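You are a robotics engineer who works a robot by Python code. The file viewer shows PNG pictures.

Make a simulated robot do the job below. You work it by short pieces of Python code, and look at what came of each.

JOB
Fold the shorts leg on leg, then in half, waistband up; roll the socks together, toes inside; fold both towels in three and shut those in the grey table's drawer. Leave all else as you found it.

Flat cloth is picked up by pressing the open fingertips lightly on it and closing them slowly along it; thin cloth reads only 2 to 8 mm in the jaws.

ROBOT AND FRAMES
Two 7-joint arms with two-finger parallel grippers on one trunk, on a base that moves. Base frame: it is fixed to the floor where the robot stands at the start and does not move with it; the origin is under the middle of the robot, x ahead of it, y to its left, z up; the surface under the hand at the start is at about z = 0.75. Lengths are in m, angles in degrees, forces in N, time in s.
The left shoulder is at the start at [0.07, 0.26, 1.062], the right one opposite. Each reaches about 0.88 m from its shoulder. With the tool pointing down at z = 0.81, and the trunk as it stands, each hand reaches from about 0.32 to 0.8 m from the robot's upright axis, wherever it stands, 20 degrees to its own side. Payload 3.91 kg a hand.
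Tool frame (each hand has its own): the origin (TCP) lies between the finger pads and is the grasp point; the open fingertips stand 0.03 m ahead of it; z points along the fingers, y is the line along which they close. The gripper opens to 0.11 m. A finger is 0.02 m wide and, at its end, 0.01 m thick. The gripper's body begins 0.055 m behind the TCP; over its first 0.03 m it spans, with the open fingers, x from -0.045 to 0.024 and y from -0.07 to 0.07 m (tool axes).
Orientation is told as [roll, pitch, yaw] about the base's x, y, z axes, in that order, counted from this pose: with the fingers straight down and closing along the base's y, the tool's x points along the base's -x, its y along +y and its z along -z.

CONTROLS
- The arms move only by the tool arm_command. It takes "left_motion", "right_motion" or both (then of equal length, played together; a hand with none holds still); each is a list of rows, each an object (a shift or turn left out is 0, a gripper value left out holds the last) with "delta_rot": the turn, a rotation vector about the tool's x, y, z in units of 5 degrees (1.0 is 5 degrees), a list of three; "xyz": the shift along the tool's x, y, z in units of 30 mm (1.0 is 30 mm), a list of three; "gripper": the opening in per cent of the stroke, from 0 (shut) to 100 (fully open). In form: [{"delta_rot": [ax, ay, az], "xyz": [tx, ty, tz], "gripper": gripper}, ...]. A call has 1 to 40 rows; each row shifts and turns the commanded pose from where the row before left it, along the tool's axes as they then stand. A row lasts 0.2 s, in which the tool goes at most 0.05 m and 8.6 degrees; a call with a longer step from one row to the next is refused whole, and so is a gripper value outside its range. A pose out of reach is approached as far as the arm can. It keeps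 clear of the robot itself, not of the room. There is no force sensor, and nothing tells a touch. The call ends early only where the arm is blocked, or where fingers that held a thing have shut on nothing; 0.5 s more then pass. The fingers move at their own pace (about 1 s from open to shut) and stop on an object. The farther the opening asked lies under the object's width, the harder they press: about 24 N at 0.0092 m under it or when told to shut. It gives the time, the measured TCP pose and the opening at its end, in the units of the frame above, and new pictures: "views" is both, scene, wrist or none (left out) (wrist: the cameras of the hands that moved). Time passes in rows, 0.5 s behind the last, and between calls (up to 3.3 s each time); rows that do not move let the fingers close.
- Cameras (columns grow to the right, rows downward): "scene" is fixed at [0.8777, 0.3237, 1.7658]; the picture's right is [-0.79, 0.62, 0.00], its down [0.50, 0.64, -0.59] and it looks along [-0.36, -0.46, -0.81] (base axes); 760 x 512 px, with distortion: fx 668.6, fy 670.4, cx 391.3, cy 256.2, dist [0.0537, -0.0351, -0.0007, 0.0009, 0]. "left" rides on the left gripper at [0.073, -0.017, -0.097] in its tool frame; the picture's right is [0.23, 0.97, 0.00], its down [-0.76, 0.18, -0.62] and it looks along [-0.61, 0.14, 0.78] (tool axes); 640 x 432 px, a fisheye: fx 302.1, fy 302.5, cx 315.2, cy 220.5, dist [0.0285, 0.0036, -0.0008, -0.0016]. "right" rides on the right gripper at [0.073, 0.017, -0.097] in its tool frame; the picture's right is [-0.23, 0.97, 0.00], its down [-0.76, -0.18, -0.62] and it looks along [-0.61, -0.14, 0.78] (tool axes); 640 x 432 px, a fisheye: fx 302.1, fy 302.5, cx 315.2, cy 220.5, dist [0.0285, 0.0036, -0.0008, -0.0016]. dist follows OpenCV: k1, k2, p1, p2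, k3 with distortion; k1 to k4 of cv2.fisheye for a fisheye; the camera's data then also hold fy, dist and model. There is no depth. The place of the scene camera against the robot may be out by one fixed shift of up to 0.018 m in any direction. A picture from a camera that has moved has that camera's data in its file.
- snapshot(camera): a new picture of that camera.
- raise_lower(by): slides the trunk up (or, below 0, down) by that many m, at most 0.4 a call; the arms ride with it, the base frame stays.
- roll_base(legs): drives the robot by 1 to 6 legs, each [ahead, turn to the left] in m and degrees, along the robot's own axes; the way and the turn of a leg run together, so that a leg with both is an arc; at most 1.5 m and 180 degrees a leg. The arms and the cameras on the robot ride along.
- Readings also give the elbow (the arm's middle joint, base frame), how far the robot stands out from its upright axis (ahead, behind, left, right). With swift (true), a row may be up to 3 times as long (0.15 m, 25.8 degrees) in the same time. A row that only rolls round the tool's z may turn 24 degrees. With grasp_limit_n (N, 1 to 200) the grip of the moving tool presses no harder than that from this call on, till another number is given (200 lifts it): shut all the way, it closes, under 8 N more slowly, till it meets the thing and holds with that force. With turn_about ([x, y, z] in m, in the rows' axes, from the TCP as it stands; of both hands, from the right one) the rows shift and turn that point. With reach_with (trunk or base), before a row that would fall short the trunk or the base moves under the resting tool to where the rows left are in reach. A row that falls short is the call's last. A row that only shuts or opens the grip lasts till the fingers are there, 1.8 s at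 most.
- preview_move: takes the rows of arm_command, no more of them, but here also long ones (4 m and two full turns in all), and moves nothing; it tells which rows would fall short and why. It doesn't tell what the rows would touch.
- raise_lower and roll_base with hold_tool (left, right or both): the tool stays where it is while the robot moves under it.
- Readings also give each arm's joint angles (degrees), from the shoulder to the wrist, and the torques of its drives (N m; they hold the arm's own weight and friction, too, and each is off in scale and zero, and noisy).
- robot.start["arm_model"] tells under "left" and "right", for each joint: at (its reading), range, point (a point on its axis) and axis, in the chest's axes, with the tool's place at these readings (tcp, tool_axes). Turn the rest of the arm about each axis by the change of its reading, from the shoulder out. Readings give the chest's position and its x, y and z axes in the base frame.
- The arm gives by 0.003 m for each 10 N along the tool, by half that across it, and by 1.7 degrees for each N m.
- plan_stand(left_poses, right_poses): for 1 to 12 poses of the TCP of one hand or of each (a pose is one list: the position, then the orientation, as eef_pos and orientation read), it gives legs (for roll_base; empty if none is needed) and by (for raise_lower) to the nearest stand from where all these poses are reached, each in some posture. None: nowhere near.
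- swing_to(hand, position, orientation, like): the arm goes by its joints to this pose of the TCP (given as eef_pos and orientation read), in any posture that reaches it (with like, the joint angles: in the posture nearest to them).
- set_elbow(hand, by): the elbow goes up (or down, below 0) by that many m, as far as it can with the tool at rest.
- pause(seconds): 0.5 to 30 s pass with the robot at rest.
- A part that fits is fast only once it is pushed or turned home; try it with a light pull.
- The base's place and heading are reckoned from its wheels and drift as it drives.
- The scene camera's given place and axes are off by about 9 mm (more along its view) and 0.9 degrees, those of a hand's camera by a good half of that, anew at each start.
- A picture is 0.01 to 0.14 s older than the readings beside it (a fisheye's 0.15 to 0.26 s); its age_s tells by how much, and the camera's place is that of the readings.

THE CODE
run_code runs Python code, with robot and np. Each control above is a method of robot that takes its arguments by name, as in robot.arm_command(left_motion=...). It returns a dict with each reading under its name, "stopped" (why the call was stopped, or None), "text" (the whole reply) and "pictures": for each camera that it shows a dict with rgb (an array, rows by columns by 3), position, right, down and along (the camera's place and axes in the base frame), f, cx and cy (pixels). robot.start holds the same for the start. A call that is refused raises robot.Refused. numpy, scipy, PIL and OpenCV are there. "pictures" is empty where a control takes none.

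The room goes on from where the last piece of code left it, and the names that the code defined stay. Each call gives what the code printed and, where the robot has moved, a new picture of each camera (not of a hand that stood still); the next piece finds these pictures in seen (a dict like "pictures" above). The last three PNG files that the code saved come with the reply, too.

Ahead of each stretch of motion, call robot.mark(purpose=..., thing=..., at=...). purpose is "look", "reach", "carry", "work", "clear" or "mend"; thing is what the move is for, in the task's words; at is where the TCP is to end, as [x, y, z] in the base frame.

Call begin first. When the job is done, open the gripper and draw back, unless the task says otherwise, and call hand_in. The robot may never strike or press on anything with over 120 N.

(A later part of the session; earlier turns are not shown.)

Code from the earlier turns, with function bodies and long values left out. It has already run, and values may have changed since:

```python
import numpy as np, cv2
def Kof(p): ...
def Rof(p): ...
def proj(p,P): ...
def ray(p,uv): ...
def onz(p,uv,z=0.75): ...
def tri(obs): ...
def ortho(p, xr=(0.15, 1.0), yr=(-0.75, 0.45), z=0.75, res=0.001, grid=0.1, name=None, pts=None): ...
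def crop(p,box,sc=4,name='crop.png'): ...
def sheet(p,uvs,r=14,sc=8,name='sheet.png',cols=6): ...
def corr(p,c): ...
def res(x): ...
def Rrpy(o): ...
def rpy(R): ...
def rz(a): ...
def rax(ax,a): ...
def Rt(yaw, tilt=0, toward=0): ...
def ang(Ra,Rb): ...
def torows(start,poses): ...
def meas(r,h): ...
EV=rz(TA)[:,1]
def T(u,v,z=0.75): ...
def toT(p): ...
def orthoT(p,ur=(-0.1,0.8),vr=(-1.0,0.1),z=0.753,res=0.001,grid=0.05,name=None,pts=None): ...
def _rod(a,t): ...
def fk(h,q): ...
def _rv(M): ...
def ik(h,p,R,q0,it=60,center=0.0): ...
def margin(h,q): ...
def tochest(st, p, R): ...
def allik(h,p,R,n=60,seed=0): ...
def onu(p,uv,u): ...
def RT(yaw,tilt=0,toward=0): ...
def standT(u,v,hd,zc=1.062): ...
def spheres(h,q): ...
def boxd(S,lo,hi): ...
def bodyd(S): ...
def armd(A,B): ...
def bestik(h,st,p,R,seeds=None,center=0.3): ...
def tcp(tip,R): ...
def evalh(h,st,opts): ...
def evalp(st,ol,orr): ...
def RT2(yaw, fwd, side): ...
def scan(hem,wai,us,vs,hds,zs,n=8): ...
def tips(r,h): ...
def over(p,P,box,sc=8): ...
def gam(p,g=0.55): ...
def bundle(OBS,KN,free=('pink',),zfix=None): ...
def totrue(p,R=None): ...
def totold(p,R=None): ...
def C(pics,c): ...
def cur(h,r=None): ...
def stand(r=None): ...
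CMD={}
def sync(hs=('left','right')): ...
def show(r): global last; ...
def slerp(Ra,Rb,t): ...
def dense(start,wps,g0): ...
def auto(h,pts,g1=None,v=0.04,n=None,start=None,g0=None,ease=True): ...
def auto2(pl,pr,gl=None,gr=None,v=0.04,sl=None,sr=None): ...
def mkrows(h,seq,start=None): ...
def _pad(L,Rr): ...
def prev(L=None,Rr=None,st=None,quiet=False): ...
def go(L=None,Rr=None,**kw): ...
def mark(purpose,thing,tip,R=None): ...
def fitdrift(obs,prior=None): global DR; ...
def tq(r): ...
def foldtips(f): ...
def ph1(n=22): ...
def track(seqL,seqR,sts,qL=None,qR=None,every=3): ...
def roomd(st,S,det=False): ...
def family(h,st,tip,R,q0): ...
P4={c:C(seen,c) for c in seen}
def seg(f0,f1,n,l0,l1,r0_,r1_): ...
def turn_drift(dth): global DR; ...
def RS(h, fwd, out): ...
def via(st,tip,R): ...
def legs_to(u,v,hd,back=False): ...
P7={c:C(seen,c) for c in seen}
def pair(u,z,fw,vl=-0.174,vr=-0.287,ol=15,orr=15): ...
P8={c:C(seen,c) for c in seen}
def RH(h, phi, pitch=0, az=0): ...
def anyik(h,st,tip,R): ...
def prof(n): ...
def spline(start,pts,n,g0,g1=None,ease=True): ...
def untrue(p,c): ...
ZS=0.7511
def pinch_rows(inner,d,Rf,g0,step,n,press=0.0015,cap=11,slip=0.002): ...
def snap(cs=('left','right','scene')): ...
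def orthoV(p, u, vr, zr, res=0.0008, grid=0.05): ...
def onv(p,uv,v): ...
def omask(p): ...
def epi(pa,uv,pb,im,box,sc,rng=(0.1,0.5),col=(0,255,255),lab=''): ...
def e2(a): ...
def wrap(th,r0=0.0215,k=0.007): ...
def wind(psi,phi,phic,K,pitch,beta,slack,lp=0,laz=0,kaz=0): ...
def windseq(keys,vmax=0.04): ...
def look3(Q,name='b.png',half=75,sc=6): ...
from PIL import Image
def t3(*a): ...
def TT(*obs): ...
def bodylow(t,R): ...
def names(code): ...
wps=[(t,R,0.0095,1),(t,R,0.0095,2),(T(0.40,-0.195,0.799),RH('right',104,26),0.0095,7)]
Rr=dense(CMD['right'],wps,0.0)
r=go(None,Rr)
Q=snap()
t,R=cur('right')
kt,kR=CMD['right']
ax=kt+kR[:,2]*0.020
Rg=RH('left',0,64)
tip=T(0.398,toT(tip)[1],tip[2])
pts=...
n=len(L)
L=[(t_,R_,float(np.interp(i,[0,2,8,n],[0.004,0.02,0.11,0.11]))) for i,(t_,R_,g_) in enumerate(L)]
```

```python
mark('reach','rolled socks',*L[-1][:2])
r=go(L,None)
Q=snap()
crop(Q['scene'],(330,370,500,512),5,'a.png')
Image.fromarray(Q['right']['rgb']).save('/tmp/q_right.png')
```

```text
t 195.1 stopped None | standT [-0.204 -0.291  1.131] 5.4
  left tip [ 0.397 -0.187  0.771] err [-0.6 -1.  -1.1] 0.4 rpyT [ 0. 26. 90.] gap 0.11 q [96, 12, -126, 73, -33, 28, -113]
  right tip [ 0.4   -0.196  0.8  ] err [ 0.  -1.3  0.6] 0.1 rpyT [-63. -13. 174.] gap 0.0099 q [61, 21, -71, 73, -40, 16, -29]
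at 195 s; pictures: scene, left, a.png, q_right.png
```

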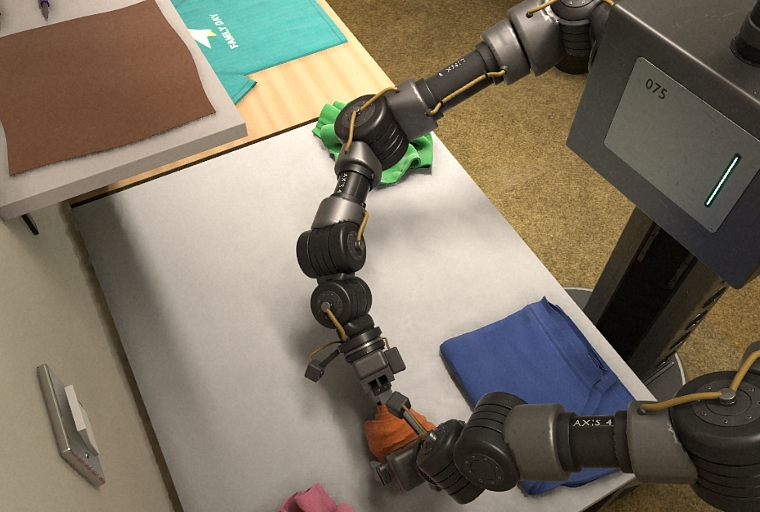

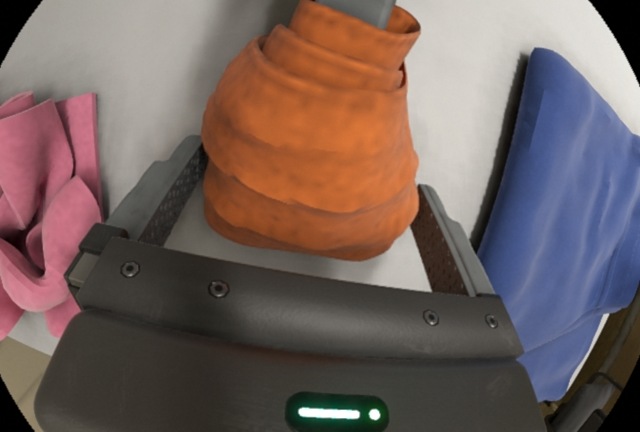

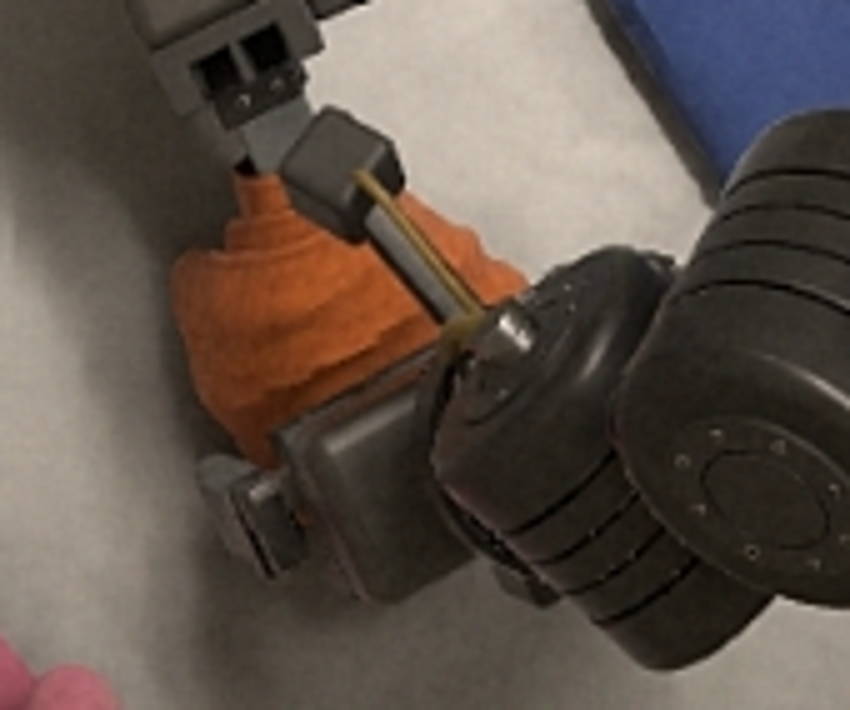

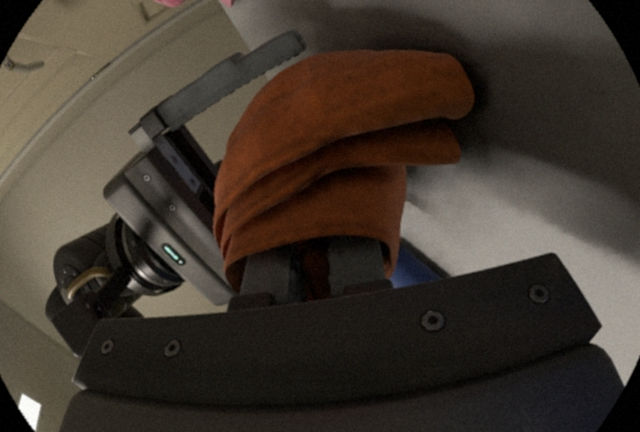

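```python
t,R=CMD['left']
L=[(t,R,g_) for g_ in np.linspace(0.095,0.008,7)]
mark('work','rolled socks',t,R)
r=go(L,None)
Q=snap()
Image.fromarray(Q['right']['rgb']).save('/tmp/q_right.png')
```

```text
t 200.5 stopped None | standT [-0.204 -0.291  1.131] 5.4
  left tip [ 0.399 -0.185  0.771] err [ 0.6  1.2 -1.7] 0.6 rpyT [-0. 26. 91.] gap 0.0156 q [96, 12, -126, 74, -33, 27, -112]
  right tip [ 0.399 -0.197  0.8  ] err [-1.4 -2.3  0.6] 0.4 rpyT [-63. -13. 174.] gap 0.0088 q [61, 21, -71, 73, -41, 16, -29]
at 201 s; pictures: scene, left, q_right.png
```

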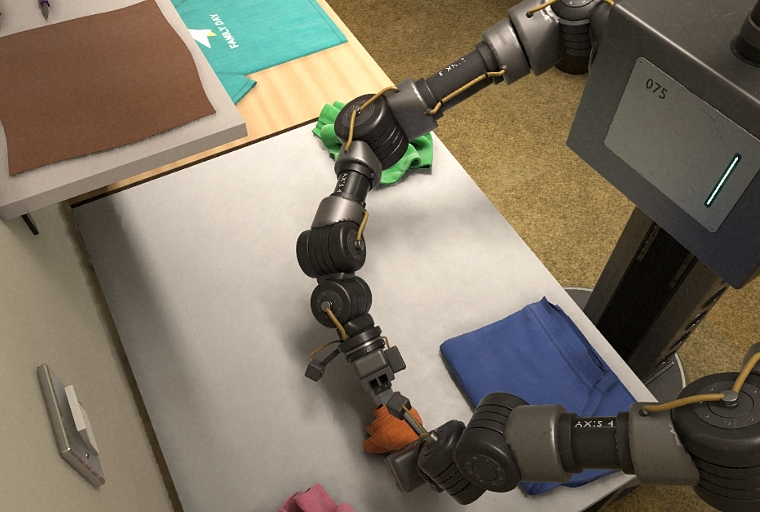

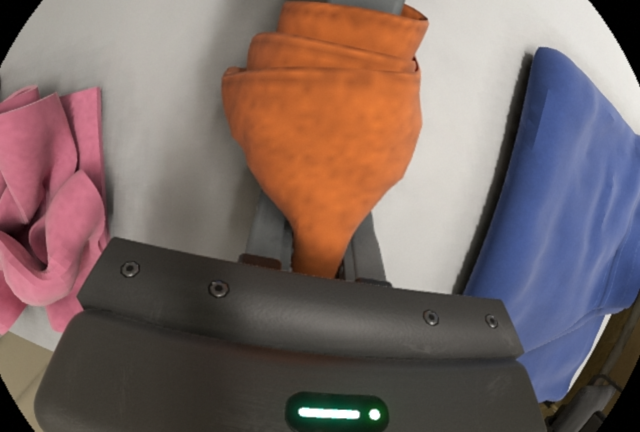

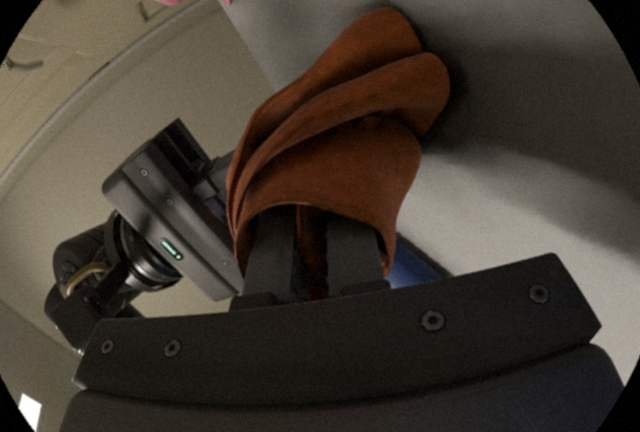

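```python
t,R=CMD['right']
d=-R[:,2]*0.03+np.array([0,0,-0.003])
Rr=dense(CMD['right'],[(t+d*0.3,R,0.013,3),(t+d,R,0.013,5)],0.013)
prev(None,Rr)
mark('clear','rolled socks',*Rr[-1][:2])
r=go(None,Rr)
Q=snap()
Image.fromarray(Q['left']['rgb']).save('/tmp/q_left.png')
```

```text
preview: every row is in reach
t 203.2 stopped None | standT [-0.204 -0.291  1.131] 5.4
  left tip [ 0.397 -0.187  0.771] err [-0.7 -0.8 -1.1] 0.5 rpyT [ 0. 26. 90.] gap 0.0132 q [96, 12, -126, 73, -33, 27, -112]
  right tip [ 0.4   -0.223  0.809] err [-0.  -1.1  0.3] 0.4 rpyT [-63. -13. 174.] gap 0.0128 q [61, 24, -70, 76, -42, 18, -29]
at 203 s; pictures: scene, right, q_left.png
```

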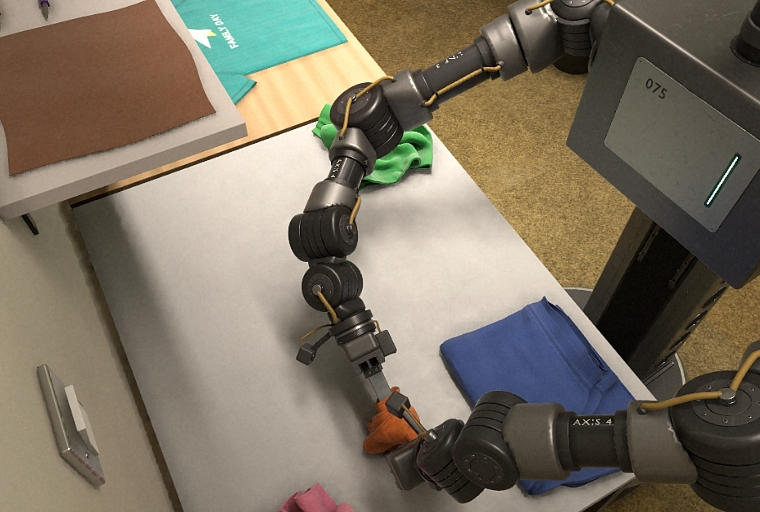

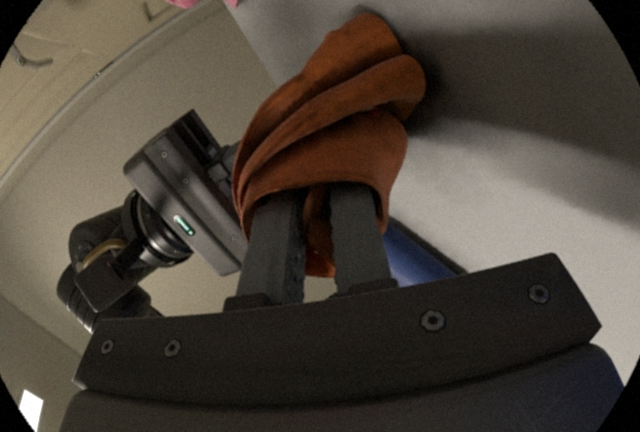

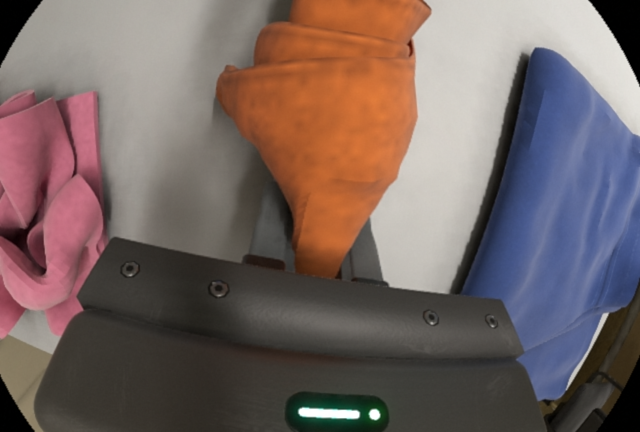

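```python
crop(gam(Q['right'],0.5),(210,100,430,320),4,'a.png')
crop(Q['scene'],(340,360,460,470),7,'b.png')
t,R=cur('right')
for s in [0,-0.01,-0.02,-0.03,-0.04,-0.05,-0.06]:
    print(s,proj(Q['right'],t+R[:,2]*s+R[:,0]*0.012).round(0),proj(Q['scene'],t+R[:,2]*s-R[:,1]*0.022).round(0),proj(Q['left'],t+R[:,2]*s-R[:,1]*0.022).round(0))
```

```text
0 [[312. 154.]] [[395. 421.]] [[326. 103.]]
-0.01 [[312. 165.]] [[392. 415.]] [[335.  73.]]
-0.02 [[312. 178.]] [[389. 409.]] [[344.  40.]]
-0.03 [[311. 192.]] [[386. 403.]] [[354.   7.]]
-0.04 [[311. 210.]] [[383. 396.]] [[363. -26.]]
-0.05 [[310. 230.]] [[380. 390.]] [[373. -58.]]
-0.06 [[309. 254.]] [[377. 384.]] [[383. -89.]]
at 203 s; pictures: a.png, b.png
```

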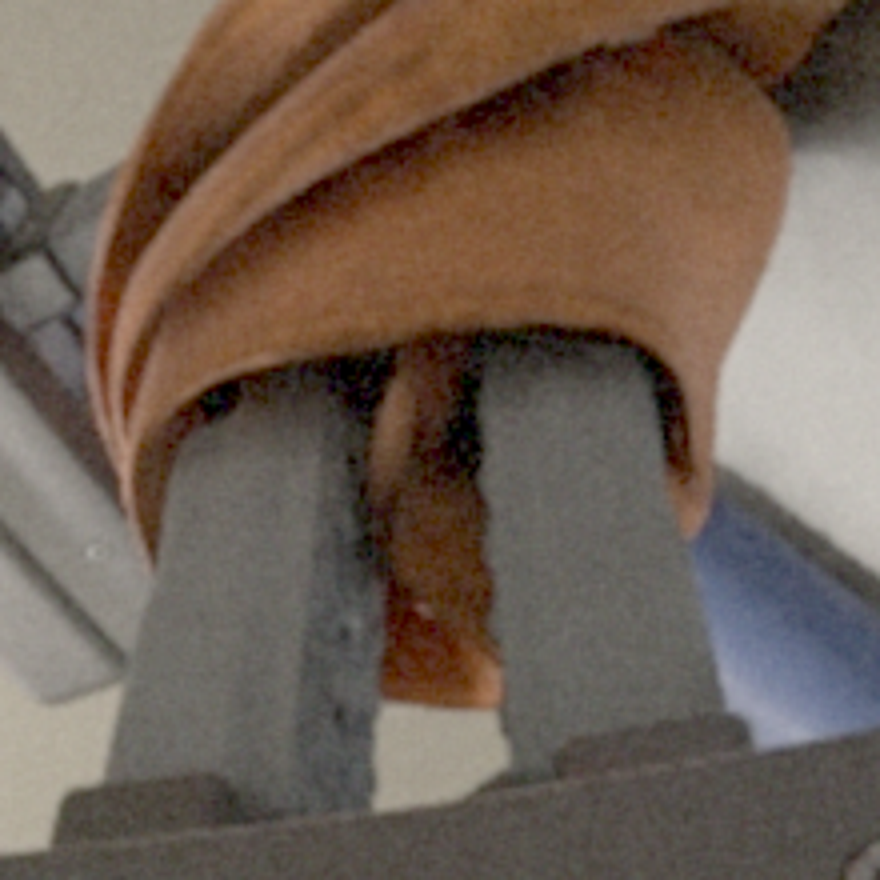

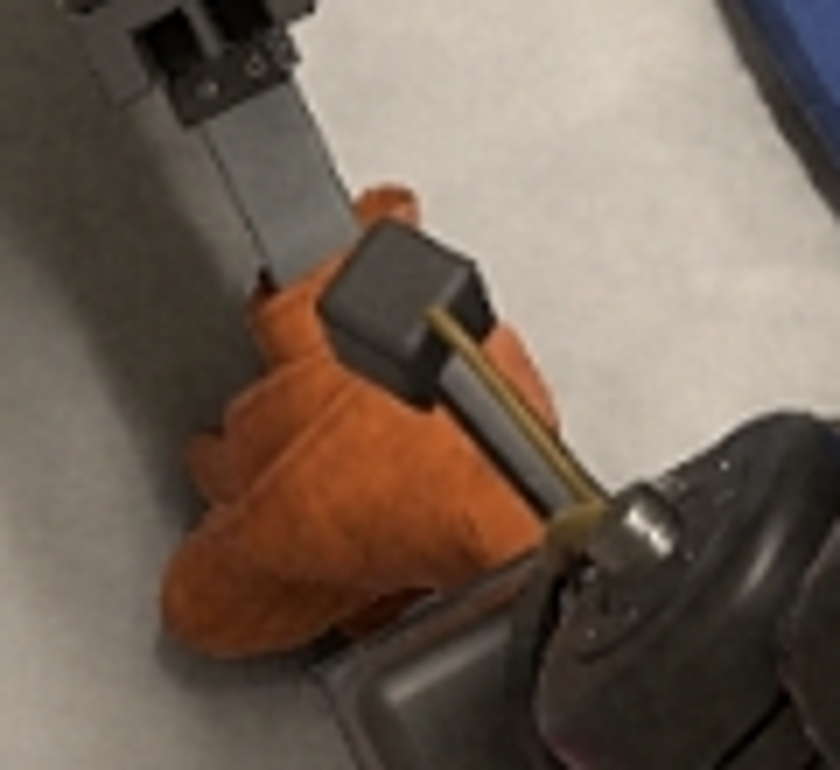

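```python
t,R=CMD['right']
d=-R[:,2]+np.array([0,0,-0.15])
Rr=dense(CMD['right'],[(t+d*0.004,RH('right',110,26),0.009,2),(t+d*0.028,RH('right',120,26),0.009,7),(t+d*0.055,RH('right',116,26),0.009,4)],0.009)
print([round(float(bodylow(t,R)),3) for t,R,g in Rr])
prev(None,Rr)
mark('clear','rolled socks',*Rr[-1][:2])
r=go(None,Rr)
Q=snap()
Image.fromarray(Q['left']['rgb']).save('/tmp/q_left.png')
crop(gam(Q['right'],0.5),(210,20,450,260),4,'a.png')
```

```text
[0.029, 0.03, 0.031, 0.032, 0.033, 0.034, 0.036, 0.037, 0.038, 0.04, 0.042, 0.043, 0.045]
preview: every row is in reach
t 206.6 stopped None | standT [-0.204 -0.291  1.131] 5.4
  left tip [ 0.397 -0.186  0.771] err [-0.9 -0.6 -1. ] 0.5 rpyT [ 0. 26. 90.] gap 0.0132 q [96, 12, -126, 73, -33, 27, -113]
  right tip [ 0.4   -0.273  0.825] err [ 0.1 -1.7  0.4] 0.2 rpyT [-61. -23. 168.] gap 0.0086 q [60, 30, -66, 80, -46, 19, -17]
at 207 s; pictures: scene, right, q_left.png, a.png
```

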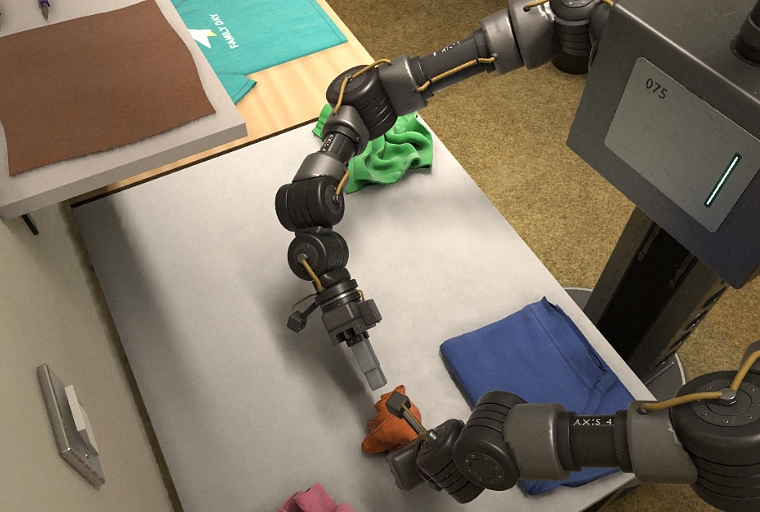

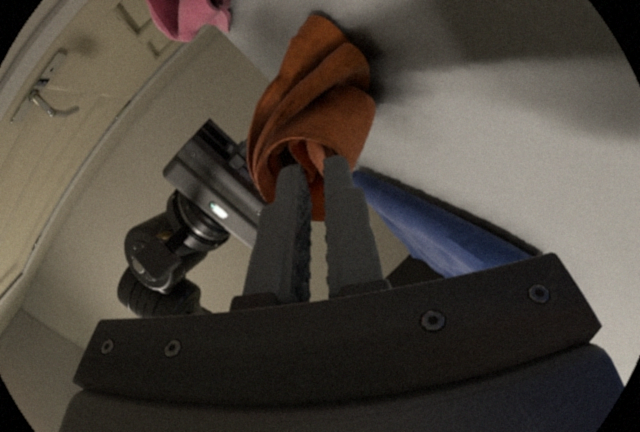

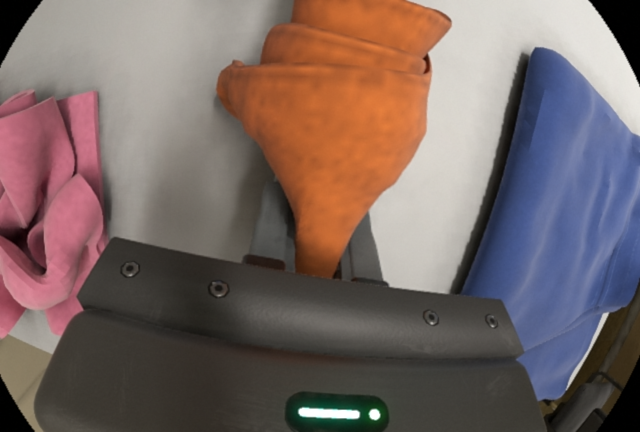

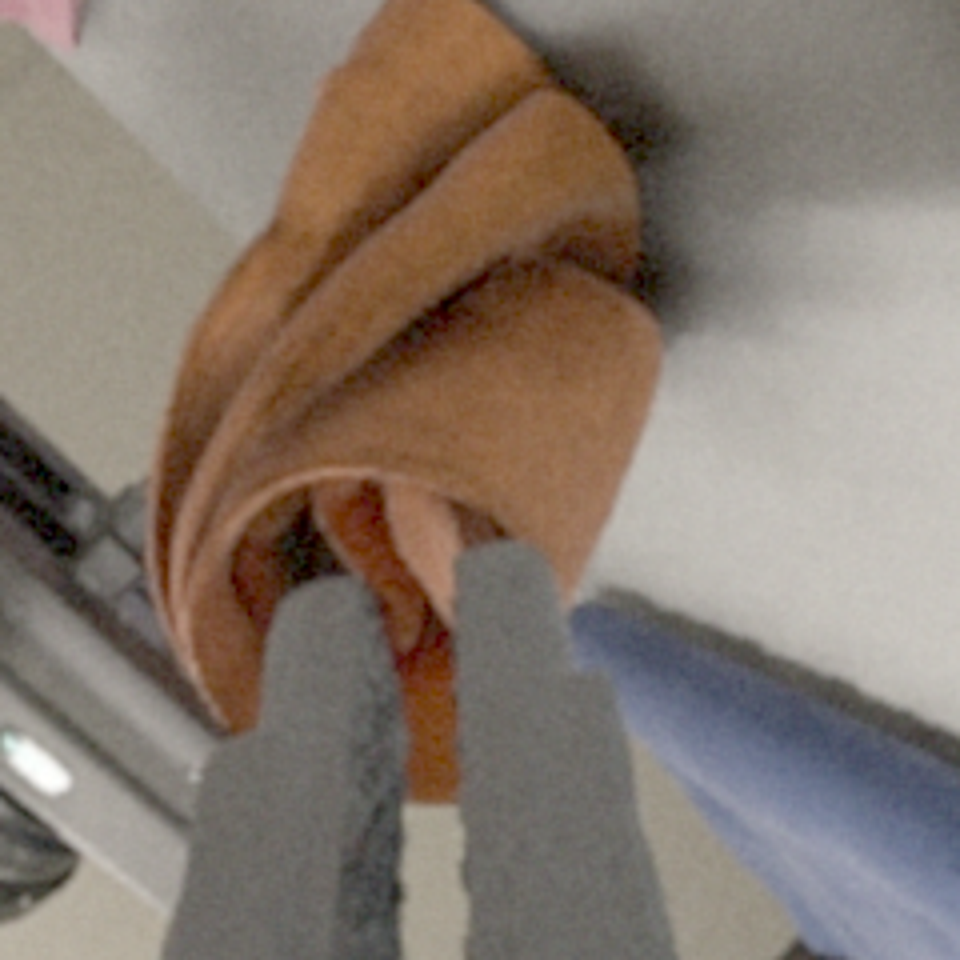

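```python
print(np.abs(RT2(90,0,26)-CMD['left'][1]).max())
TT(('right',(317,13)),('scene',(364,447)))
TT(('left',(218,88)),('scene',(364,447)))
TT(('right',(350,43)),('scene',(367,425)))
TT(('right',(375,103)),('scene',(372,415)))
def Ap(u,v,z,fwd,side,g,n):
    R_=RT2(90,fwd,side); return (T(u,v,z)+R_[:,2]*0.02,R_,g,n)
wps=[Ap(0.39,-0.177,0.804,-11,23,0.008,2),Ap(0.378,-0.175,0.806,-25,17,0.008,3),Ap(0.395,-0.172,0.795,-28,6,0.008,3),Ap(0.415,-0.17,0.786,-25,-5,0.008,4)]
L=dense(CMD['left'],wps,0.008)
prev(L,None)
o=track(L,[(CMD['right'][0],CMD['right'][1],0.009)]*len(L),[stand()]*len(L))
```

```text
2.220446049250313e-16
[ 0.452 -0.226  0.753] [[1.1, 2.0], [-0.8, 0.3]]
[ 0.453 -0.22   0.77 ] [[-0.4, 0.1], [0.1, -0.1]]
[ 0.431 -0.251  0.762] [[-0.7, -0.8], [0.3, -0.3]]
[ 0.41  -0.26   0.775] [[-9.4, -16.3], [4.3, -4.5]]
preview: left hand would fall short: row 6, 7, 8, 9, 10, 11, 12 (row 6: joint 3 at its end (1 is at the shoulder); short by 0.006 m and 3.0 degrees; the last pose is in reach with the trunk moved by -0.05 m; with reach_with the robot looks for a place from which the rows are in reach)
0 hd 5 e 0.000 0.000 [  93.   10. -119.   66.  -47.   32. -121.] [ 61.  31. -67.  80. -45.  20. -17.] arms 0.075 body 0.087 0.124 room 0.109 0.077
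3 hd 5 e 0.000 0.000 [  95.   -4. -136.   47.  -51.   61. -126.] [ 62.  31. -69.  80. -44.  20. -16.] arms 0.066 body 0.058 0.125 room 0.114 0.077
6 hd 5 e 0.032 0.000 [  91.  -14. -147.   31.  -64.   75. -135.] [ 62.  31. -70.  80. -43.  20. -16.] arms 0.045 body 0.036 0.125 room 0.113 0.077
9 hd 5 e 0.060 0.000 [  91.  -16. -147.   33.  -66.   70. -130.] [ 62.  31. -71.  80. -42.  21. -15.] arms 0.027 body 0.032 0.125 room 0.113 0.077
11 hd 5 e 0.072 0.000 [  92.  -18. -147.   34.  -67.   67. -128.] [ 62.  32. -71.  80. -42.  21. -15.] arms 0.017 body 0.029 0.125 room 0.111 0.077
at 207 s; pictures: scene
```

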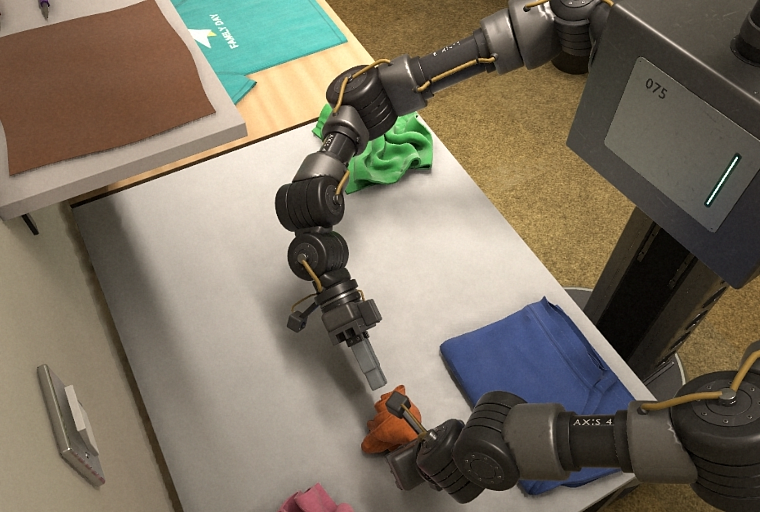

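```python
print(P4.keys(),P7.keys(),P8.keys())
for nm,P_ in (('P4',P4),('P7',P7)):
    for c in ('left','right'):
        if c in P_: print(nm,c,toT(P_[c]['position']).round(3))
ims=[]
for P_ in (P4,P7):
    for c in ('left','right'):
        ims.append(P_[c]['rgb'])
Image.fromarray(np.vstack([np.hstack(ims[:2]),np.hstack(ims[2:])])).save('/tmp/a.png')
```

```text
dict_keys(['scene', 'right', 'left']) dict_keys(['scene', 'right', 'left']) dict_keys(['scene', 'right', 'left'])
P4 left [ 0.176 -0.248  1.069]
P4 right [ 0.484 -0.348  1.012]
P7 left [ 0.414 -0.033  0.976]
P7 right [ 0.405 -0.396  0.966]
at 207 s; pictures: a.png
```

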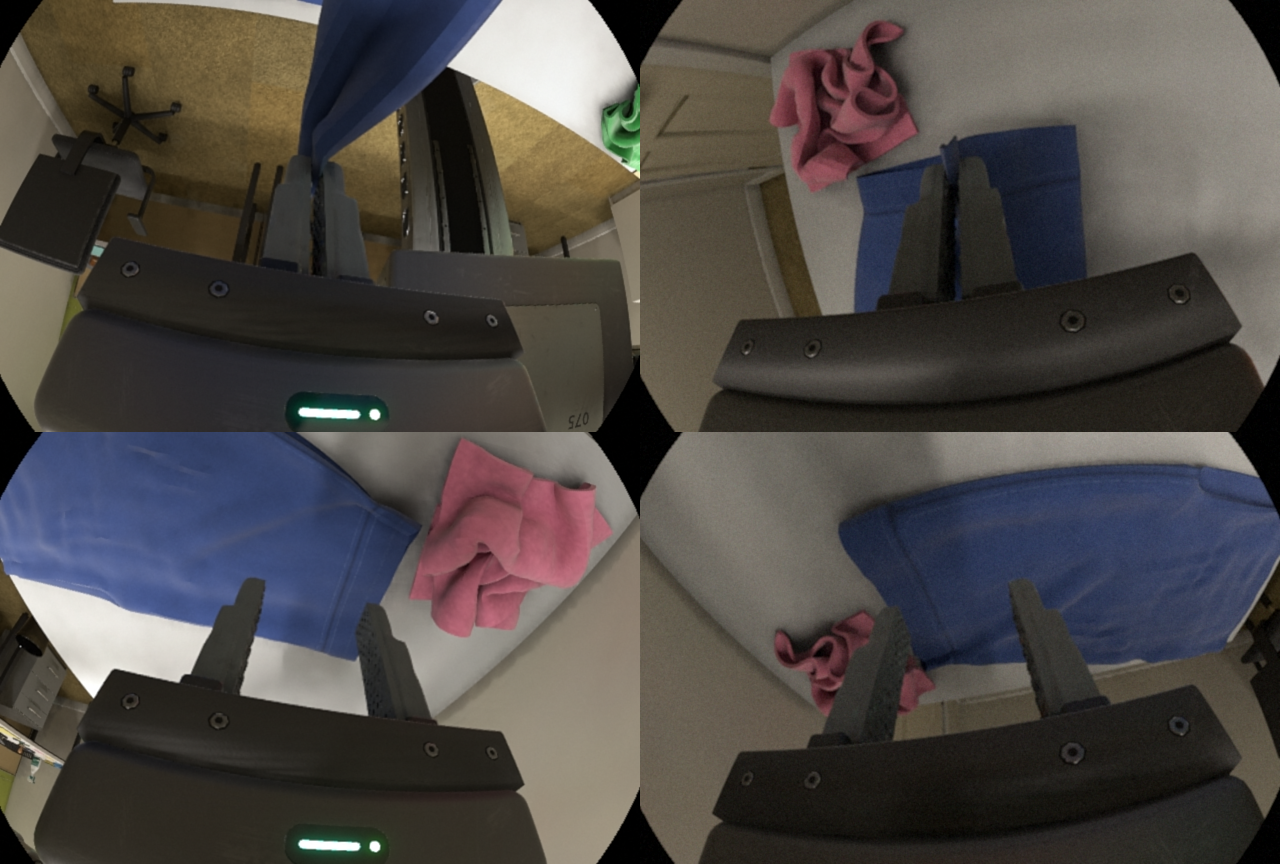

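```python
a=orthoT(gam(P4['right'],0.6),(0.46,0.76),(-0.28,0.02),0.756,0.0004,0.05,'a.png')
b=orthoT(gam(P7['left'],0.9),(0.46,0.76),(-0.28,0.02),0.756,0.0004,0.05,'b.png')
crop(gam(P4['right'],0.6),(120,10,290,200),5,'c.png')
```

```text
at 207 s; pictures: a.png, b.png, c.png
```

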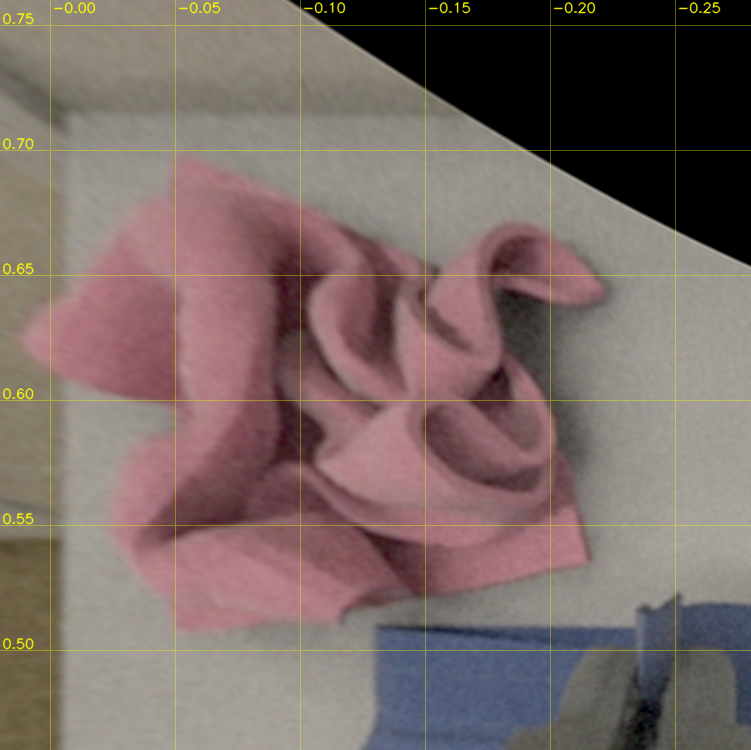

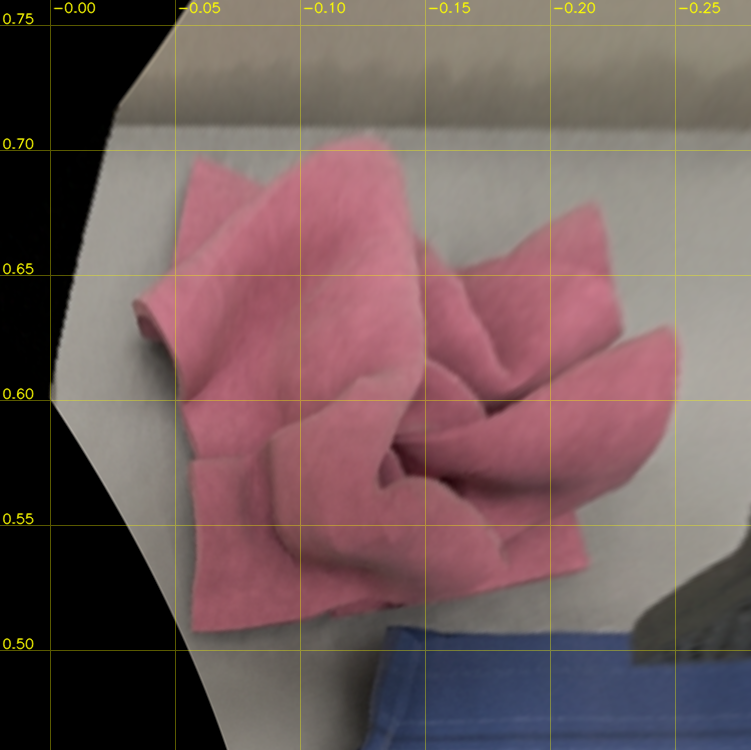

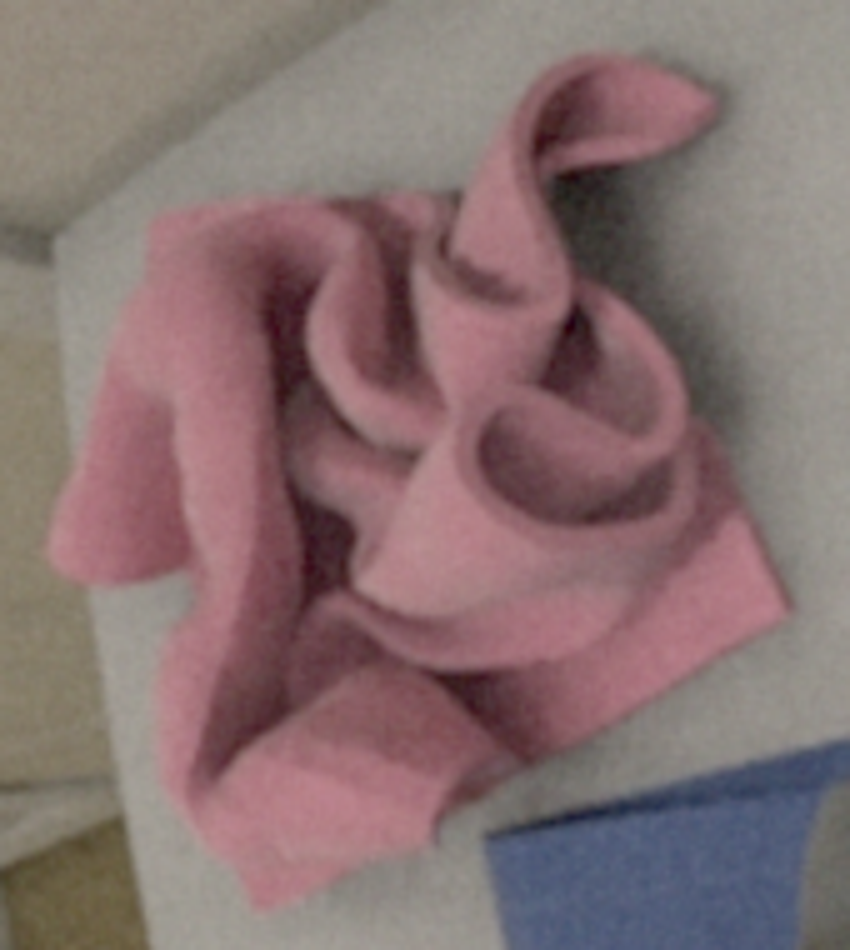

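```python
def sweep(u0,u1,f):
    wps=[Ap((0.398+u0)/2,-0.177,0.804,f*0.45,23,0.008,2),Ap(u0,-0.175,0.807,f*0.9,17,0.008,3),Ap(u0+(u1-u0)*0.45,-0.172,0.795,f,7,0.008,3),Ap(u1,-0.17,0.786,f*0.9,-3,0.008,4)]
    return dense(CMD['left'],wps,0.008)
RgR=RT2(180,35,0)
from scipy.spatial.transform import Rotation as SR
def Ryaw(a,R_): return SR.from_euler('z',a,degrees=True).as_matrix()@R_
RgR=Ryaw(15,RT2(180,35,0))
Rr=auto('right',[(T(0.43,-0.335,0.85),slerp(CMD['right'][1],RgR,0.4)),(T(0.49,-0.36,0.85),RgR)],g1=0.05,n=12)
print(len(Rr))
for u0,u1,f in [(0.35,0.39,-20),(0.35,0.39,-15)]:
    L=sweep(u0,u1,f)
    prev(L,Rr)
    o=track(L,Rr,[stand()]*len(L))
```

```text
12
preview: left hand would fall short: row 11, 12 (row 11: joint 3 at its end (1 is at the shoulder); short by 0.006 m and 2.0 degrees; another posture of the arm reaches the last pose; with reach_with the robot looks for a place from which the rows are in reach)
0 hd 5 e 0.000 0.000 [  93.   12. -117.   70.  -46.   29. -120.] [ 63.  32. -68.  81. -47.  18. -18.] arms 0.078 body 0.091 0.126 room 0.109 0.087
3 hd 5 e 0.000 0.000 [  94.    6. -118.   64.  -59.   39. -124.] [ 76.  35. -79.  86. -52.   9. -23.] arms 0.095 body 0.079 0.135 room 0.118 0.052
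6 hd 5 e 0.000 0.000 [  96.   -4. -132.   53.  -60.   51. -125.] [ 85.  32. -89.  90. -56.  -4. -29.] arms 0.078 body 0.056 0.131 room 0.114 0.033
9 hd 5 e 0.000 0.000 [  94.  -15. -147.   40.  -60.   61. -125.] [ 91.  26. -96.  91. -60. -21. -35.] arms 0.050 body 0.036 0.119 room 0.108 0.043
11 hd 5 e 0.012 0.000 [  91.  -17. -147.   34.  -68.   58. -131.] [ 91.  23. -98.  90. -62. -28. -37.] arms 0.035 body 0.030 0.113 room 0.106 0.057
preview: every row is in reach
0 hd 5 e 0.000 0.000 [  93.   13. -117.   71.  -46.   27. -119.] [ 63.  32. -68.  81. -47.  18. -18.] arms 0.078 body 0.093 0.126 room 0.109 0.087
3 hd 5 e 0.000 0.000 [  94.    9. -114.   69.  -59.   32. -122.] [ 76.  35. -79.  86. -52.   9. -23.] arms 0.097 body 0.085 0.135 room 0.121 0.052
6 hd 5 e 0.000 0.000 [  95.    0. -123.   60.  -62.   39. -124.] [ 85.  32. -89.  90. -56.  -4. -29.] arms 0.078 body 0.066 0.131 room 0.117 0.033
9 hd 5 e 0.000 0.000 [  95.  -10. -135.   48.  -63.   46. -125.] [ 91.  26. -96.  91. -60. -21. -35.] arms 0.048 body 0.046 0.119 room 0.111 0.043
11 hd 5 e 0.000 0.000 [  94.  -16. -146.   42.  -60.   53. -122.] [ 91.  23. -98.  90. -62. -28. -37.] arms 0.032 body 0.034 0.113 room 0.107 0.057
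at 207 s; pictures: scene
```

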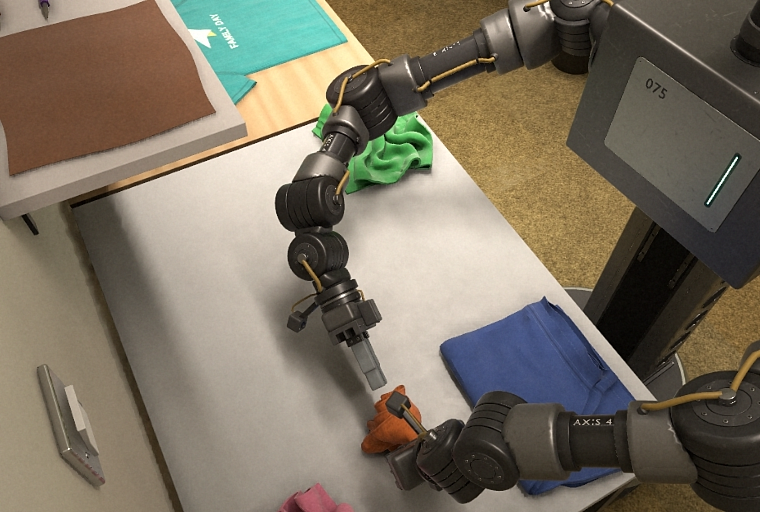

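```python
def sweep(u0,u1,f,v1):
    wps=[Ap((0.398+u0)/2,-0.165,0.805,f*0.45,23,0.008,2),Ap(u0,v1-0.005,0.808,f*0.9,17,0.008,3),Ap(u0+(u1-u0)*0.45,v1-0.002,0.795,f,7,0.008,3),Ap(u1,v1,0.786,f*0.9,-3,0.008,4)]
    return dense(CMD['left'],wps,0.008)
RgR=Ryaw(15,RT2(180,35,-10))
Rr=auto('right',[(T(0.43,-0.315,0.845),slerp(CMD['right'][1],RgR,0.4)),(T(0.49,-0.32,0.845),RgR)],g1=0.05,n=12)
L=sweep(0.338,0.378,-20,-0.14)
prev(L,Rr)
o=track(L,Rr,[stand()]*len(L))
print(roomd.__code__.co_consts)
print(spheres('right',o[1]))
```

```text
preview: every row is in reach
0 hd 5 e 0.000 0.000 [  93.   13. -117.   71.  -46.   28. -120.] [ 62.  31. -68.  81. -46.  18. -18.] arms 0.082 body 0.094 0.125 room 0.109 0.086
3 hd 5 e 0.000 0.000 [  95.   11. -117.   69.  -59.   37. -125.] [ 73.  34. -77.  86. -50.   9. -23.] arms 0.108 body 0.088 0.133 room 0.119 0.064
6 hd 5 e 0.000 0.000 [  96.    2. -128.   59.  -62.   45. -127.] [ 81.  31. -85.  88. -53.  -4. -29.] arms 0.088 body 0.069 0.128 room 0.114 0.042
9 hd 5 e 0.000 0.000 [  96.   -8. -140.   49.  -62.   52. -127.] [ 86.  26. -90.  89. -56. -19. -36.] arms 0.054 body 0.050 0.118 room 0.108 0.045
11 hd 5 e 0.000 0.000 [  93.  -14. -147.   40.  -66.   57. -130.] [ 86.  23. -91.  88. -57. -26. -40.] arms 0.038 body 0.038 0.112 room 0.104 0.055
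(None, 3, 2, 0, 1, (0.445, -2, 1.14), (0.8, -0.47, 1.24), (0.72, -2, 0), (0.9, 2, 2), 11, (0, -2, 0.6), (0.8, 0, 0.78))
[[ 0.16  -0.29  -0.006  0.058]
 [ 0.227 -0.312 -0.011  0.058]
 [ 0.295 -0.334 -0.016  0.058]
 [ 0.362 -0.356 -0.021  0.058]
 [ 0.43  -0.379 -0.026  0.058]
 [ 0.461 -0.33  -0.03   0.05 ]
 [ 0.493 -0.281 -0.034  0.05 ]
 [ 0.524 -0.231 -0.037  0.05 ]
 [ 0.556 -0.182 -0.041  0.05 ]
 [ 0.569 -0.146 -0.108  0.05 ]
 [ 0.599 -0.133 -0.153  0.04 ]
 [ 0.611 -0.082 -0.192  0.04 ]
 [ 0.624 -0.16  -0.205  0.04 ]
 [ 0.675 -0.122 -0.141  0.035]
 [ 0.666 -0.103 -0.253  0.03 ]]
at 207 s; pictures: scene
```

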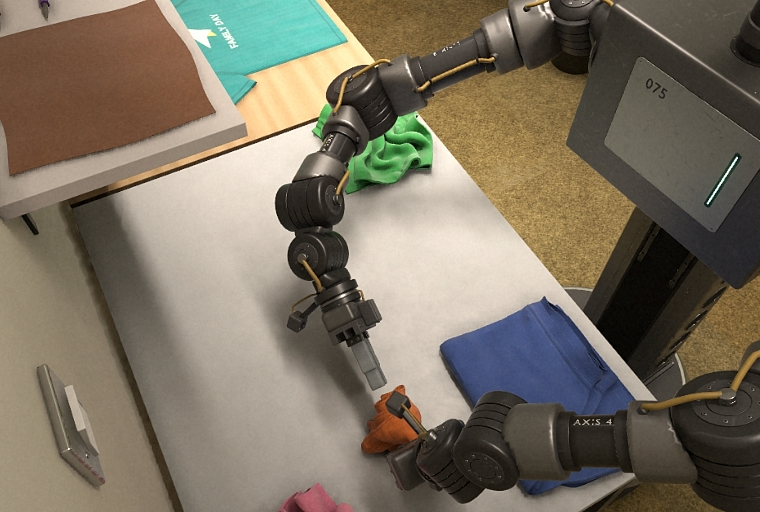

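```python
Rr=auto('right',[(T(0.43,-0.32,0.842),slerp(CMD['right'][1],RgR,0.4)),(T(0.49,-0.33,0.84),RgR)],g1=0.05,n=12)
prev(L,Rr)
mark('carry','rolled socks',*L[-1][:2])
r=go(L,Rr)
Q=snap()
crop(Q['scene'],(350,370,520,512),5,'a.png')
```

```text
preview: every row is in reach
t 210.0 stopped None | standT [-0.204 -0.291  1.131] 5.4
  left tip [ 0.371 -0.139  0.766] err [-0.9 -0.4 -0.5] 0.3 rpyT [18. -3. 90.] gap 0.0132 q [93, -13, -147, 40, -66, 56, -130]
  right tip [ 0.49  -0.331  0.84 ] err [ 0.2 -1.4 -0.1] 0.2 rpyT [ -12.   34. -172.] gap 0.0504 q [84, 24, -89, 88, -58, -27, -42]
at 210 s; pictures: scene, right, left, a.png
```

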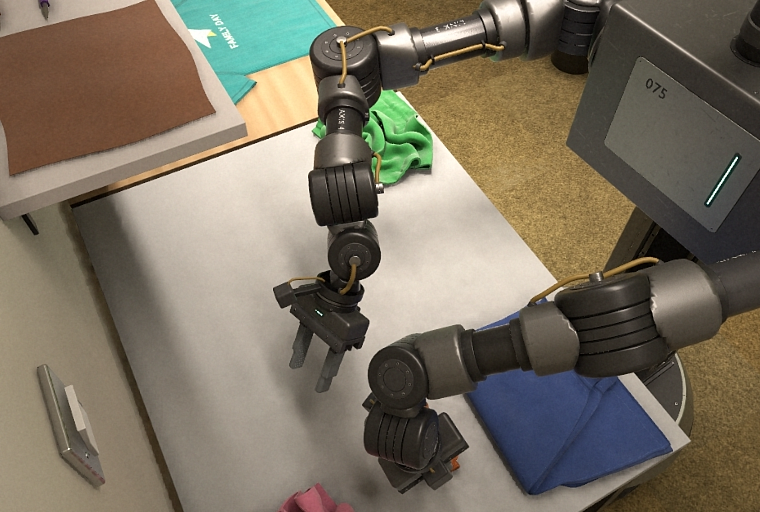

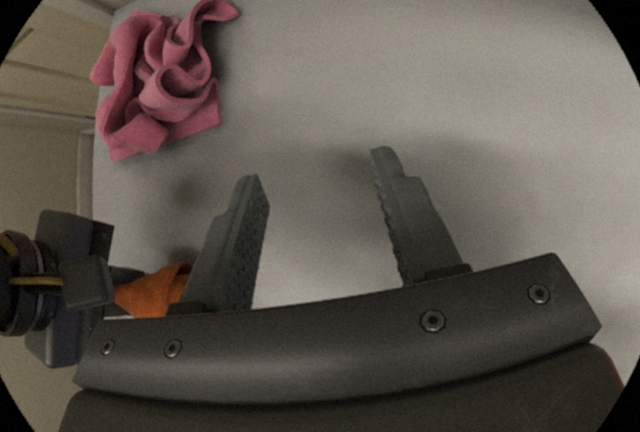

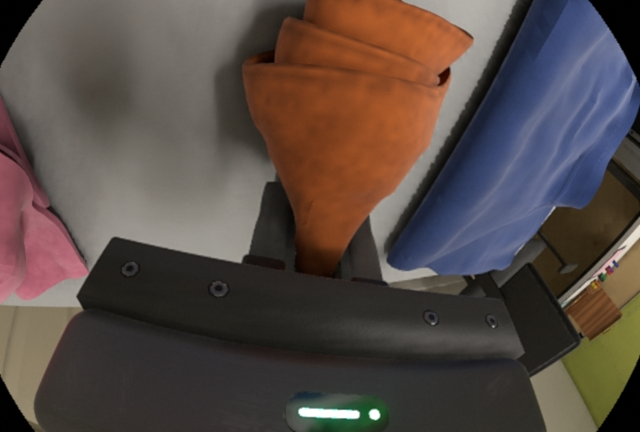

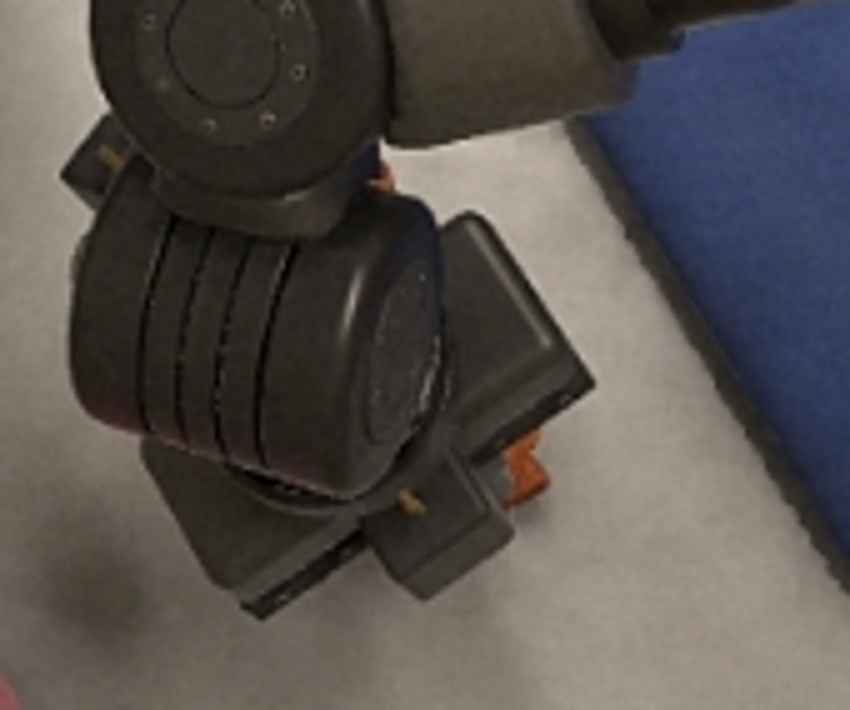

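```python
wps=[Ap(0.379,-0.14,0.789,-14,-2,0.05,4),Ap(0.379,-0.14,0.791,-8,0,0.098,4),Ap(0.38,-0.135,0.86,0,4,0.098,3)]
L=dense(CMD['left'],wps,0.013)
print([round(float(min((t+R[:,1]*s*(g/2+0.01))[2] for s in(-1,1))-ZS),3) for t,R,g in L])
RgL=Ryaw(-8,RT2(180,35,8))
L2=auto('left',[(T(0.41,-0.11,0.87),slerp(L[-1][1],RgL,0.4)),(T(0.455,-0.075,0.85),RgL)],g1=0.05,start=L[-1][:2],g0=0.098)
print(len(L2))
prev(L+L2,None)
o=track(L+L2,[(CMD['right'][0],CMD['right'][1],0.05)]*len(L+L2),[stand()]*len(L+L2))
```

```text
[0.01, 0.01, 0.01, 0.01, 0.01, 0.01, 0.011, 0.012, 0.038, 0.063, 0.089]
13
preview: every row is in reach
0 hd 5 e 0.000 0.000 [  95.  -12. -145.   45.  -62.   54. -125.] [ 84.  24. -89.  88. -58. -27. -42.] arms 0.045 body 0.041 0.115 room 0.105 0.053
3 hd 5 e 0.000 0.000 [  95.   -8. -136.   49.  -66.   44. -126.] [ 84.  24. -89.  88. -58. -27. -42.] arms 0.045 body 0.048 0.115 room 0.110 0.053
6 hd 5 e 0.000 0.000 [  96.   -2. -126.   57.  -67.   32. -124.] [ 84.  24. -89.  88. -58. -27. -42.] arms 0.046 body 0.060 0.115 room 0.114 0.053
9 hd 5 e 0.000 0.000 [ 101.    6. -118.   72.  -66.   22. -118.] [ 84.  24. -89.  88. -58. -27. -42.] arms 0.054 body 0.077 0.115 room 0.162 0.053
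12 hd 5 e 0.000 0.000 [ 103.   13. -113.   79.  -64.   17. -108.] [ 84.  24. -89.  88. -57. -27. -42.] arms 0.081 body 0.091 0.115 room 0.196 0.053
15 hd 5 e 0.000 0.000 [ 101.   22. -106.   85.  -62.    9.  -89.] [ 84.  24. -89.  88. -57. -27. -42.] arms 0.127 body 0.110 0.115 room 0.208 0.053
18 hd 5 e 0.000 0.000 [ 96.  28. -99.  90. -60.  -3. -71.] [ 84.  24. -89.  88. -57. -27. -42.] arms 0.163 body 0.123 0.115 room 0.198 0.053
21 hd 5 e 0.000 0.000 [ 90.  31. -94.  93. -57. -17. -53.] [ 84.  24. -89.  88. -57. -27. -42.] arms 0.159 body 0.130 0.115 room 0.177 0.053
23 hd 5 e 0.000 0.000 [ 86.  32. -91.  94. -57. -24. -47.] [ 84.  24. -89.  88. -57. -27. -42.] arms 0.157 body 0.131 0.115 room 0.164 0.053
at 214 s; pictures: scene
```

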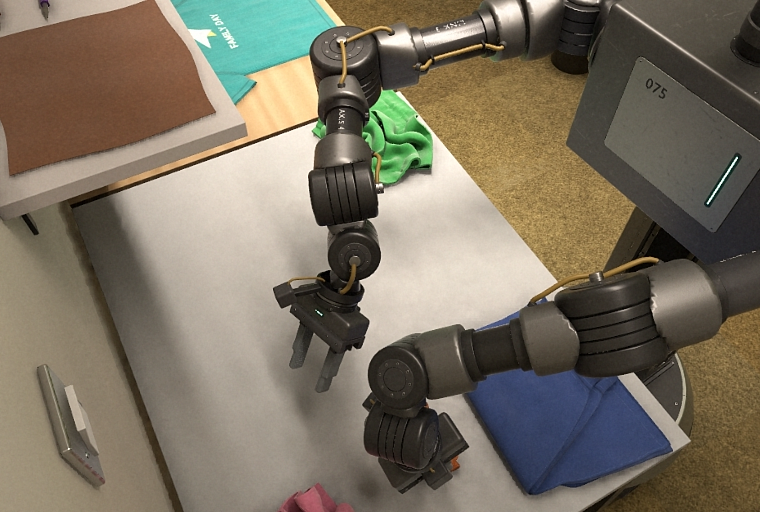

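```python
mark('clear','rolled socks',*L[-1][:2])
r=go(L,None)
Q=snap()
Image.fromarray(Q['right']['rgb']).save('/tmp/q_right.png')
crop(Q['scene'],(350,370,520,512),5,'a.png')
```

```text
t 216.4 stopped None | standT [-0.204 -0.291  1.133] 5.4
  left tip [ 0.379 -0.136  0.839] err [-0.9  0.5 -0.7] 0.3 rpyT [-0.  4. 90.] gap 0.0979 q [103, 9, -117, 78, -64, 20, -116]
  right tip [ 0.49  -0.331  0.84 ] err [ 0.3 -1.3 -0.2] 0.2 rpyT [ -12.   34. -172.] gap 0.0504 q [84, 24, -89, 88, -58, -27, -42]
at 217 s; pictures: scene, left, q_right.png, a.png
```

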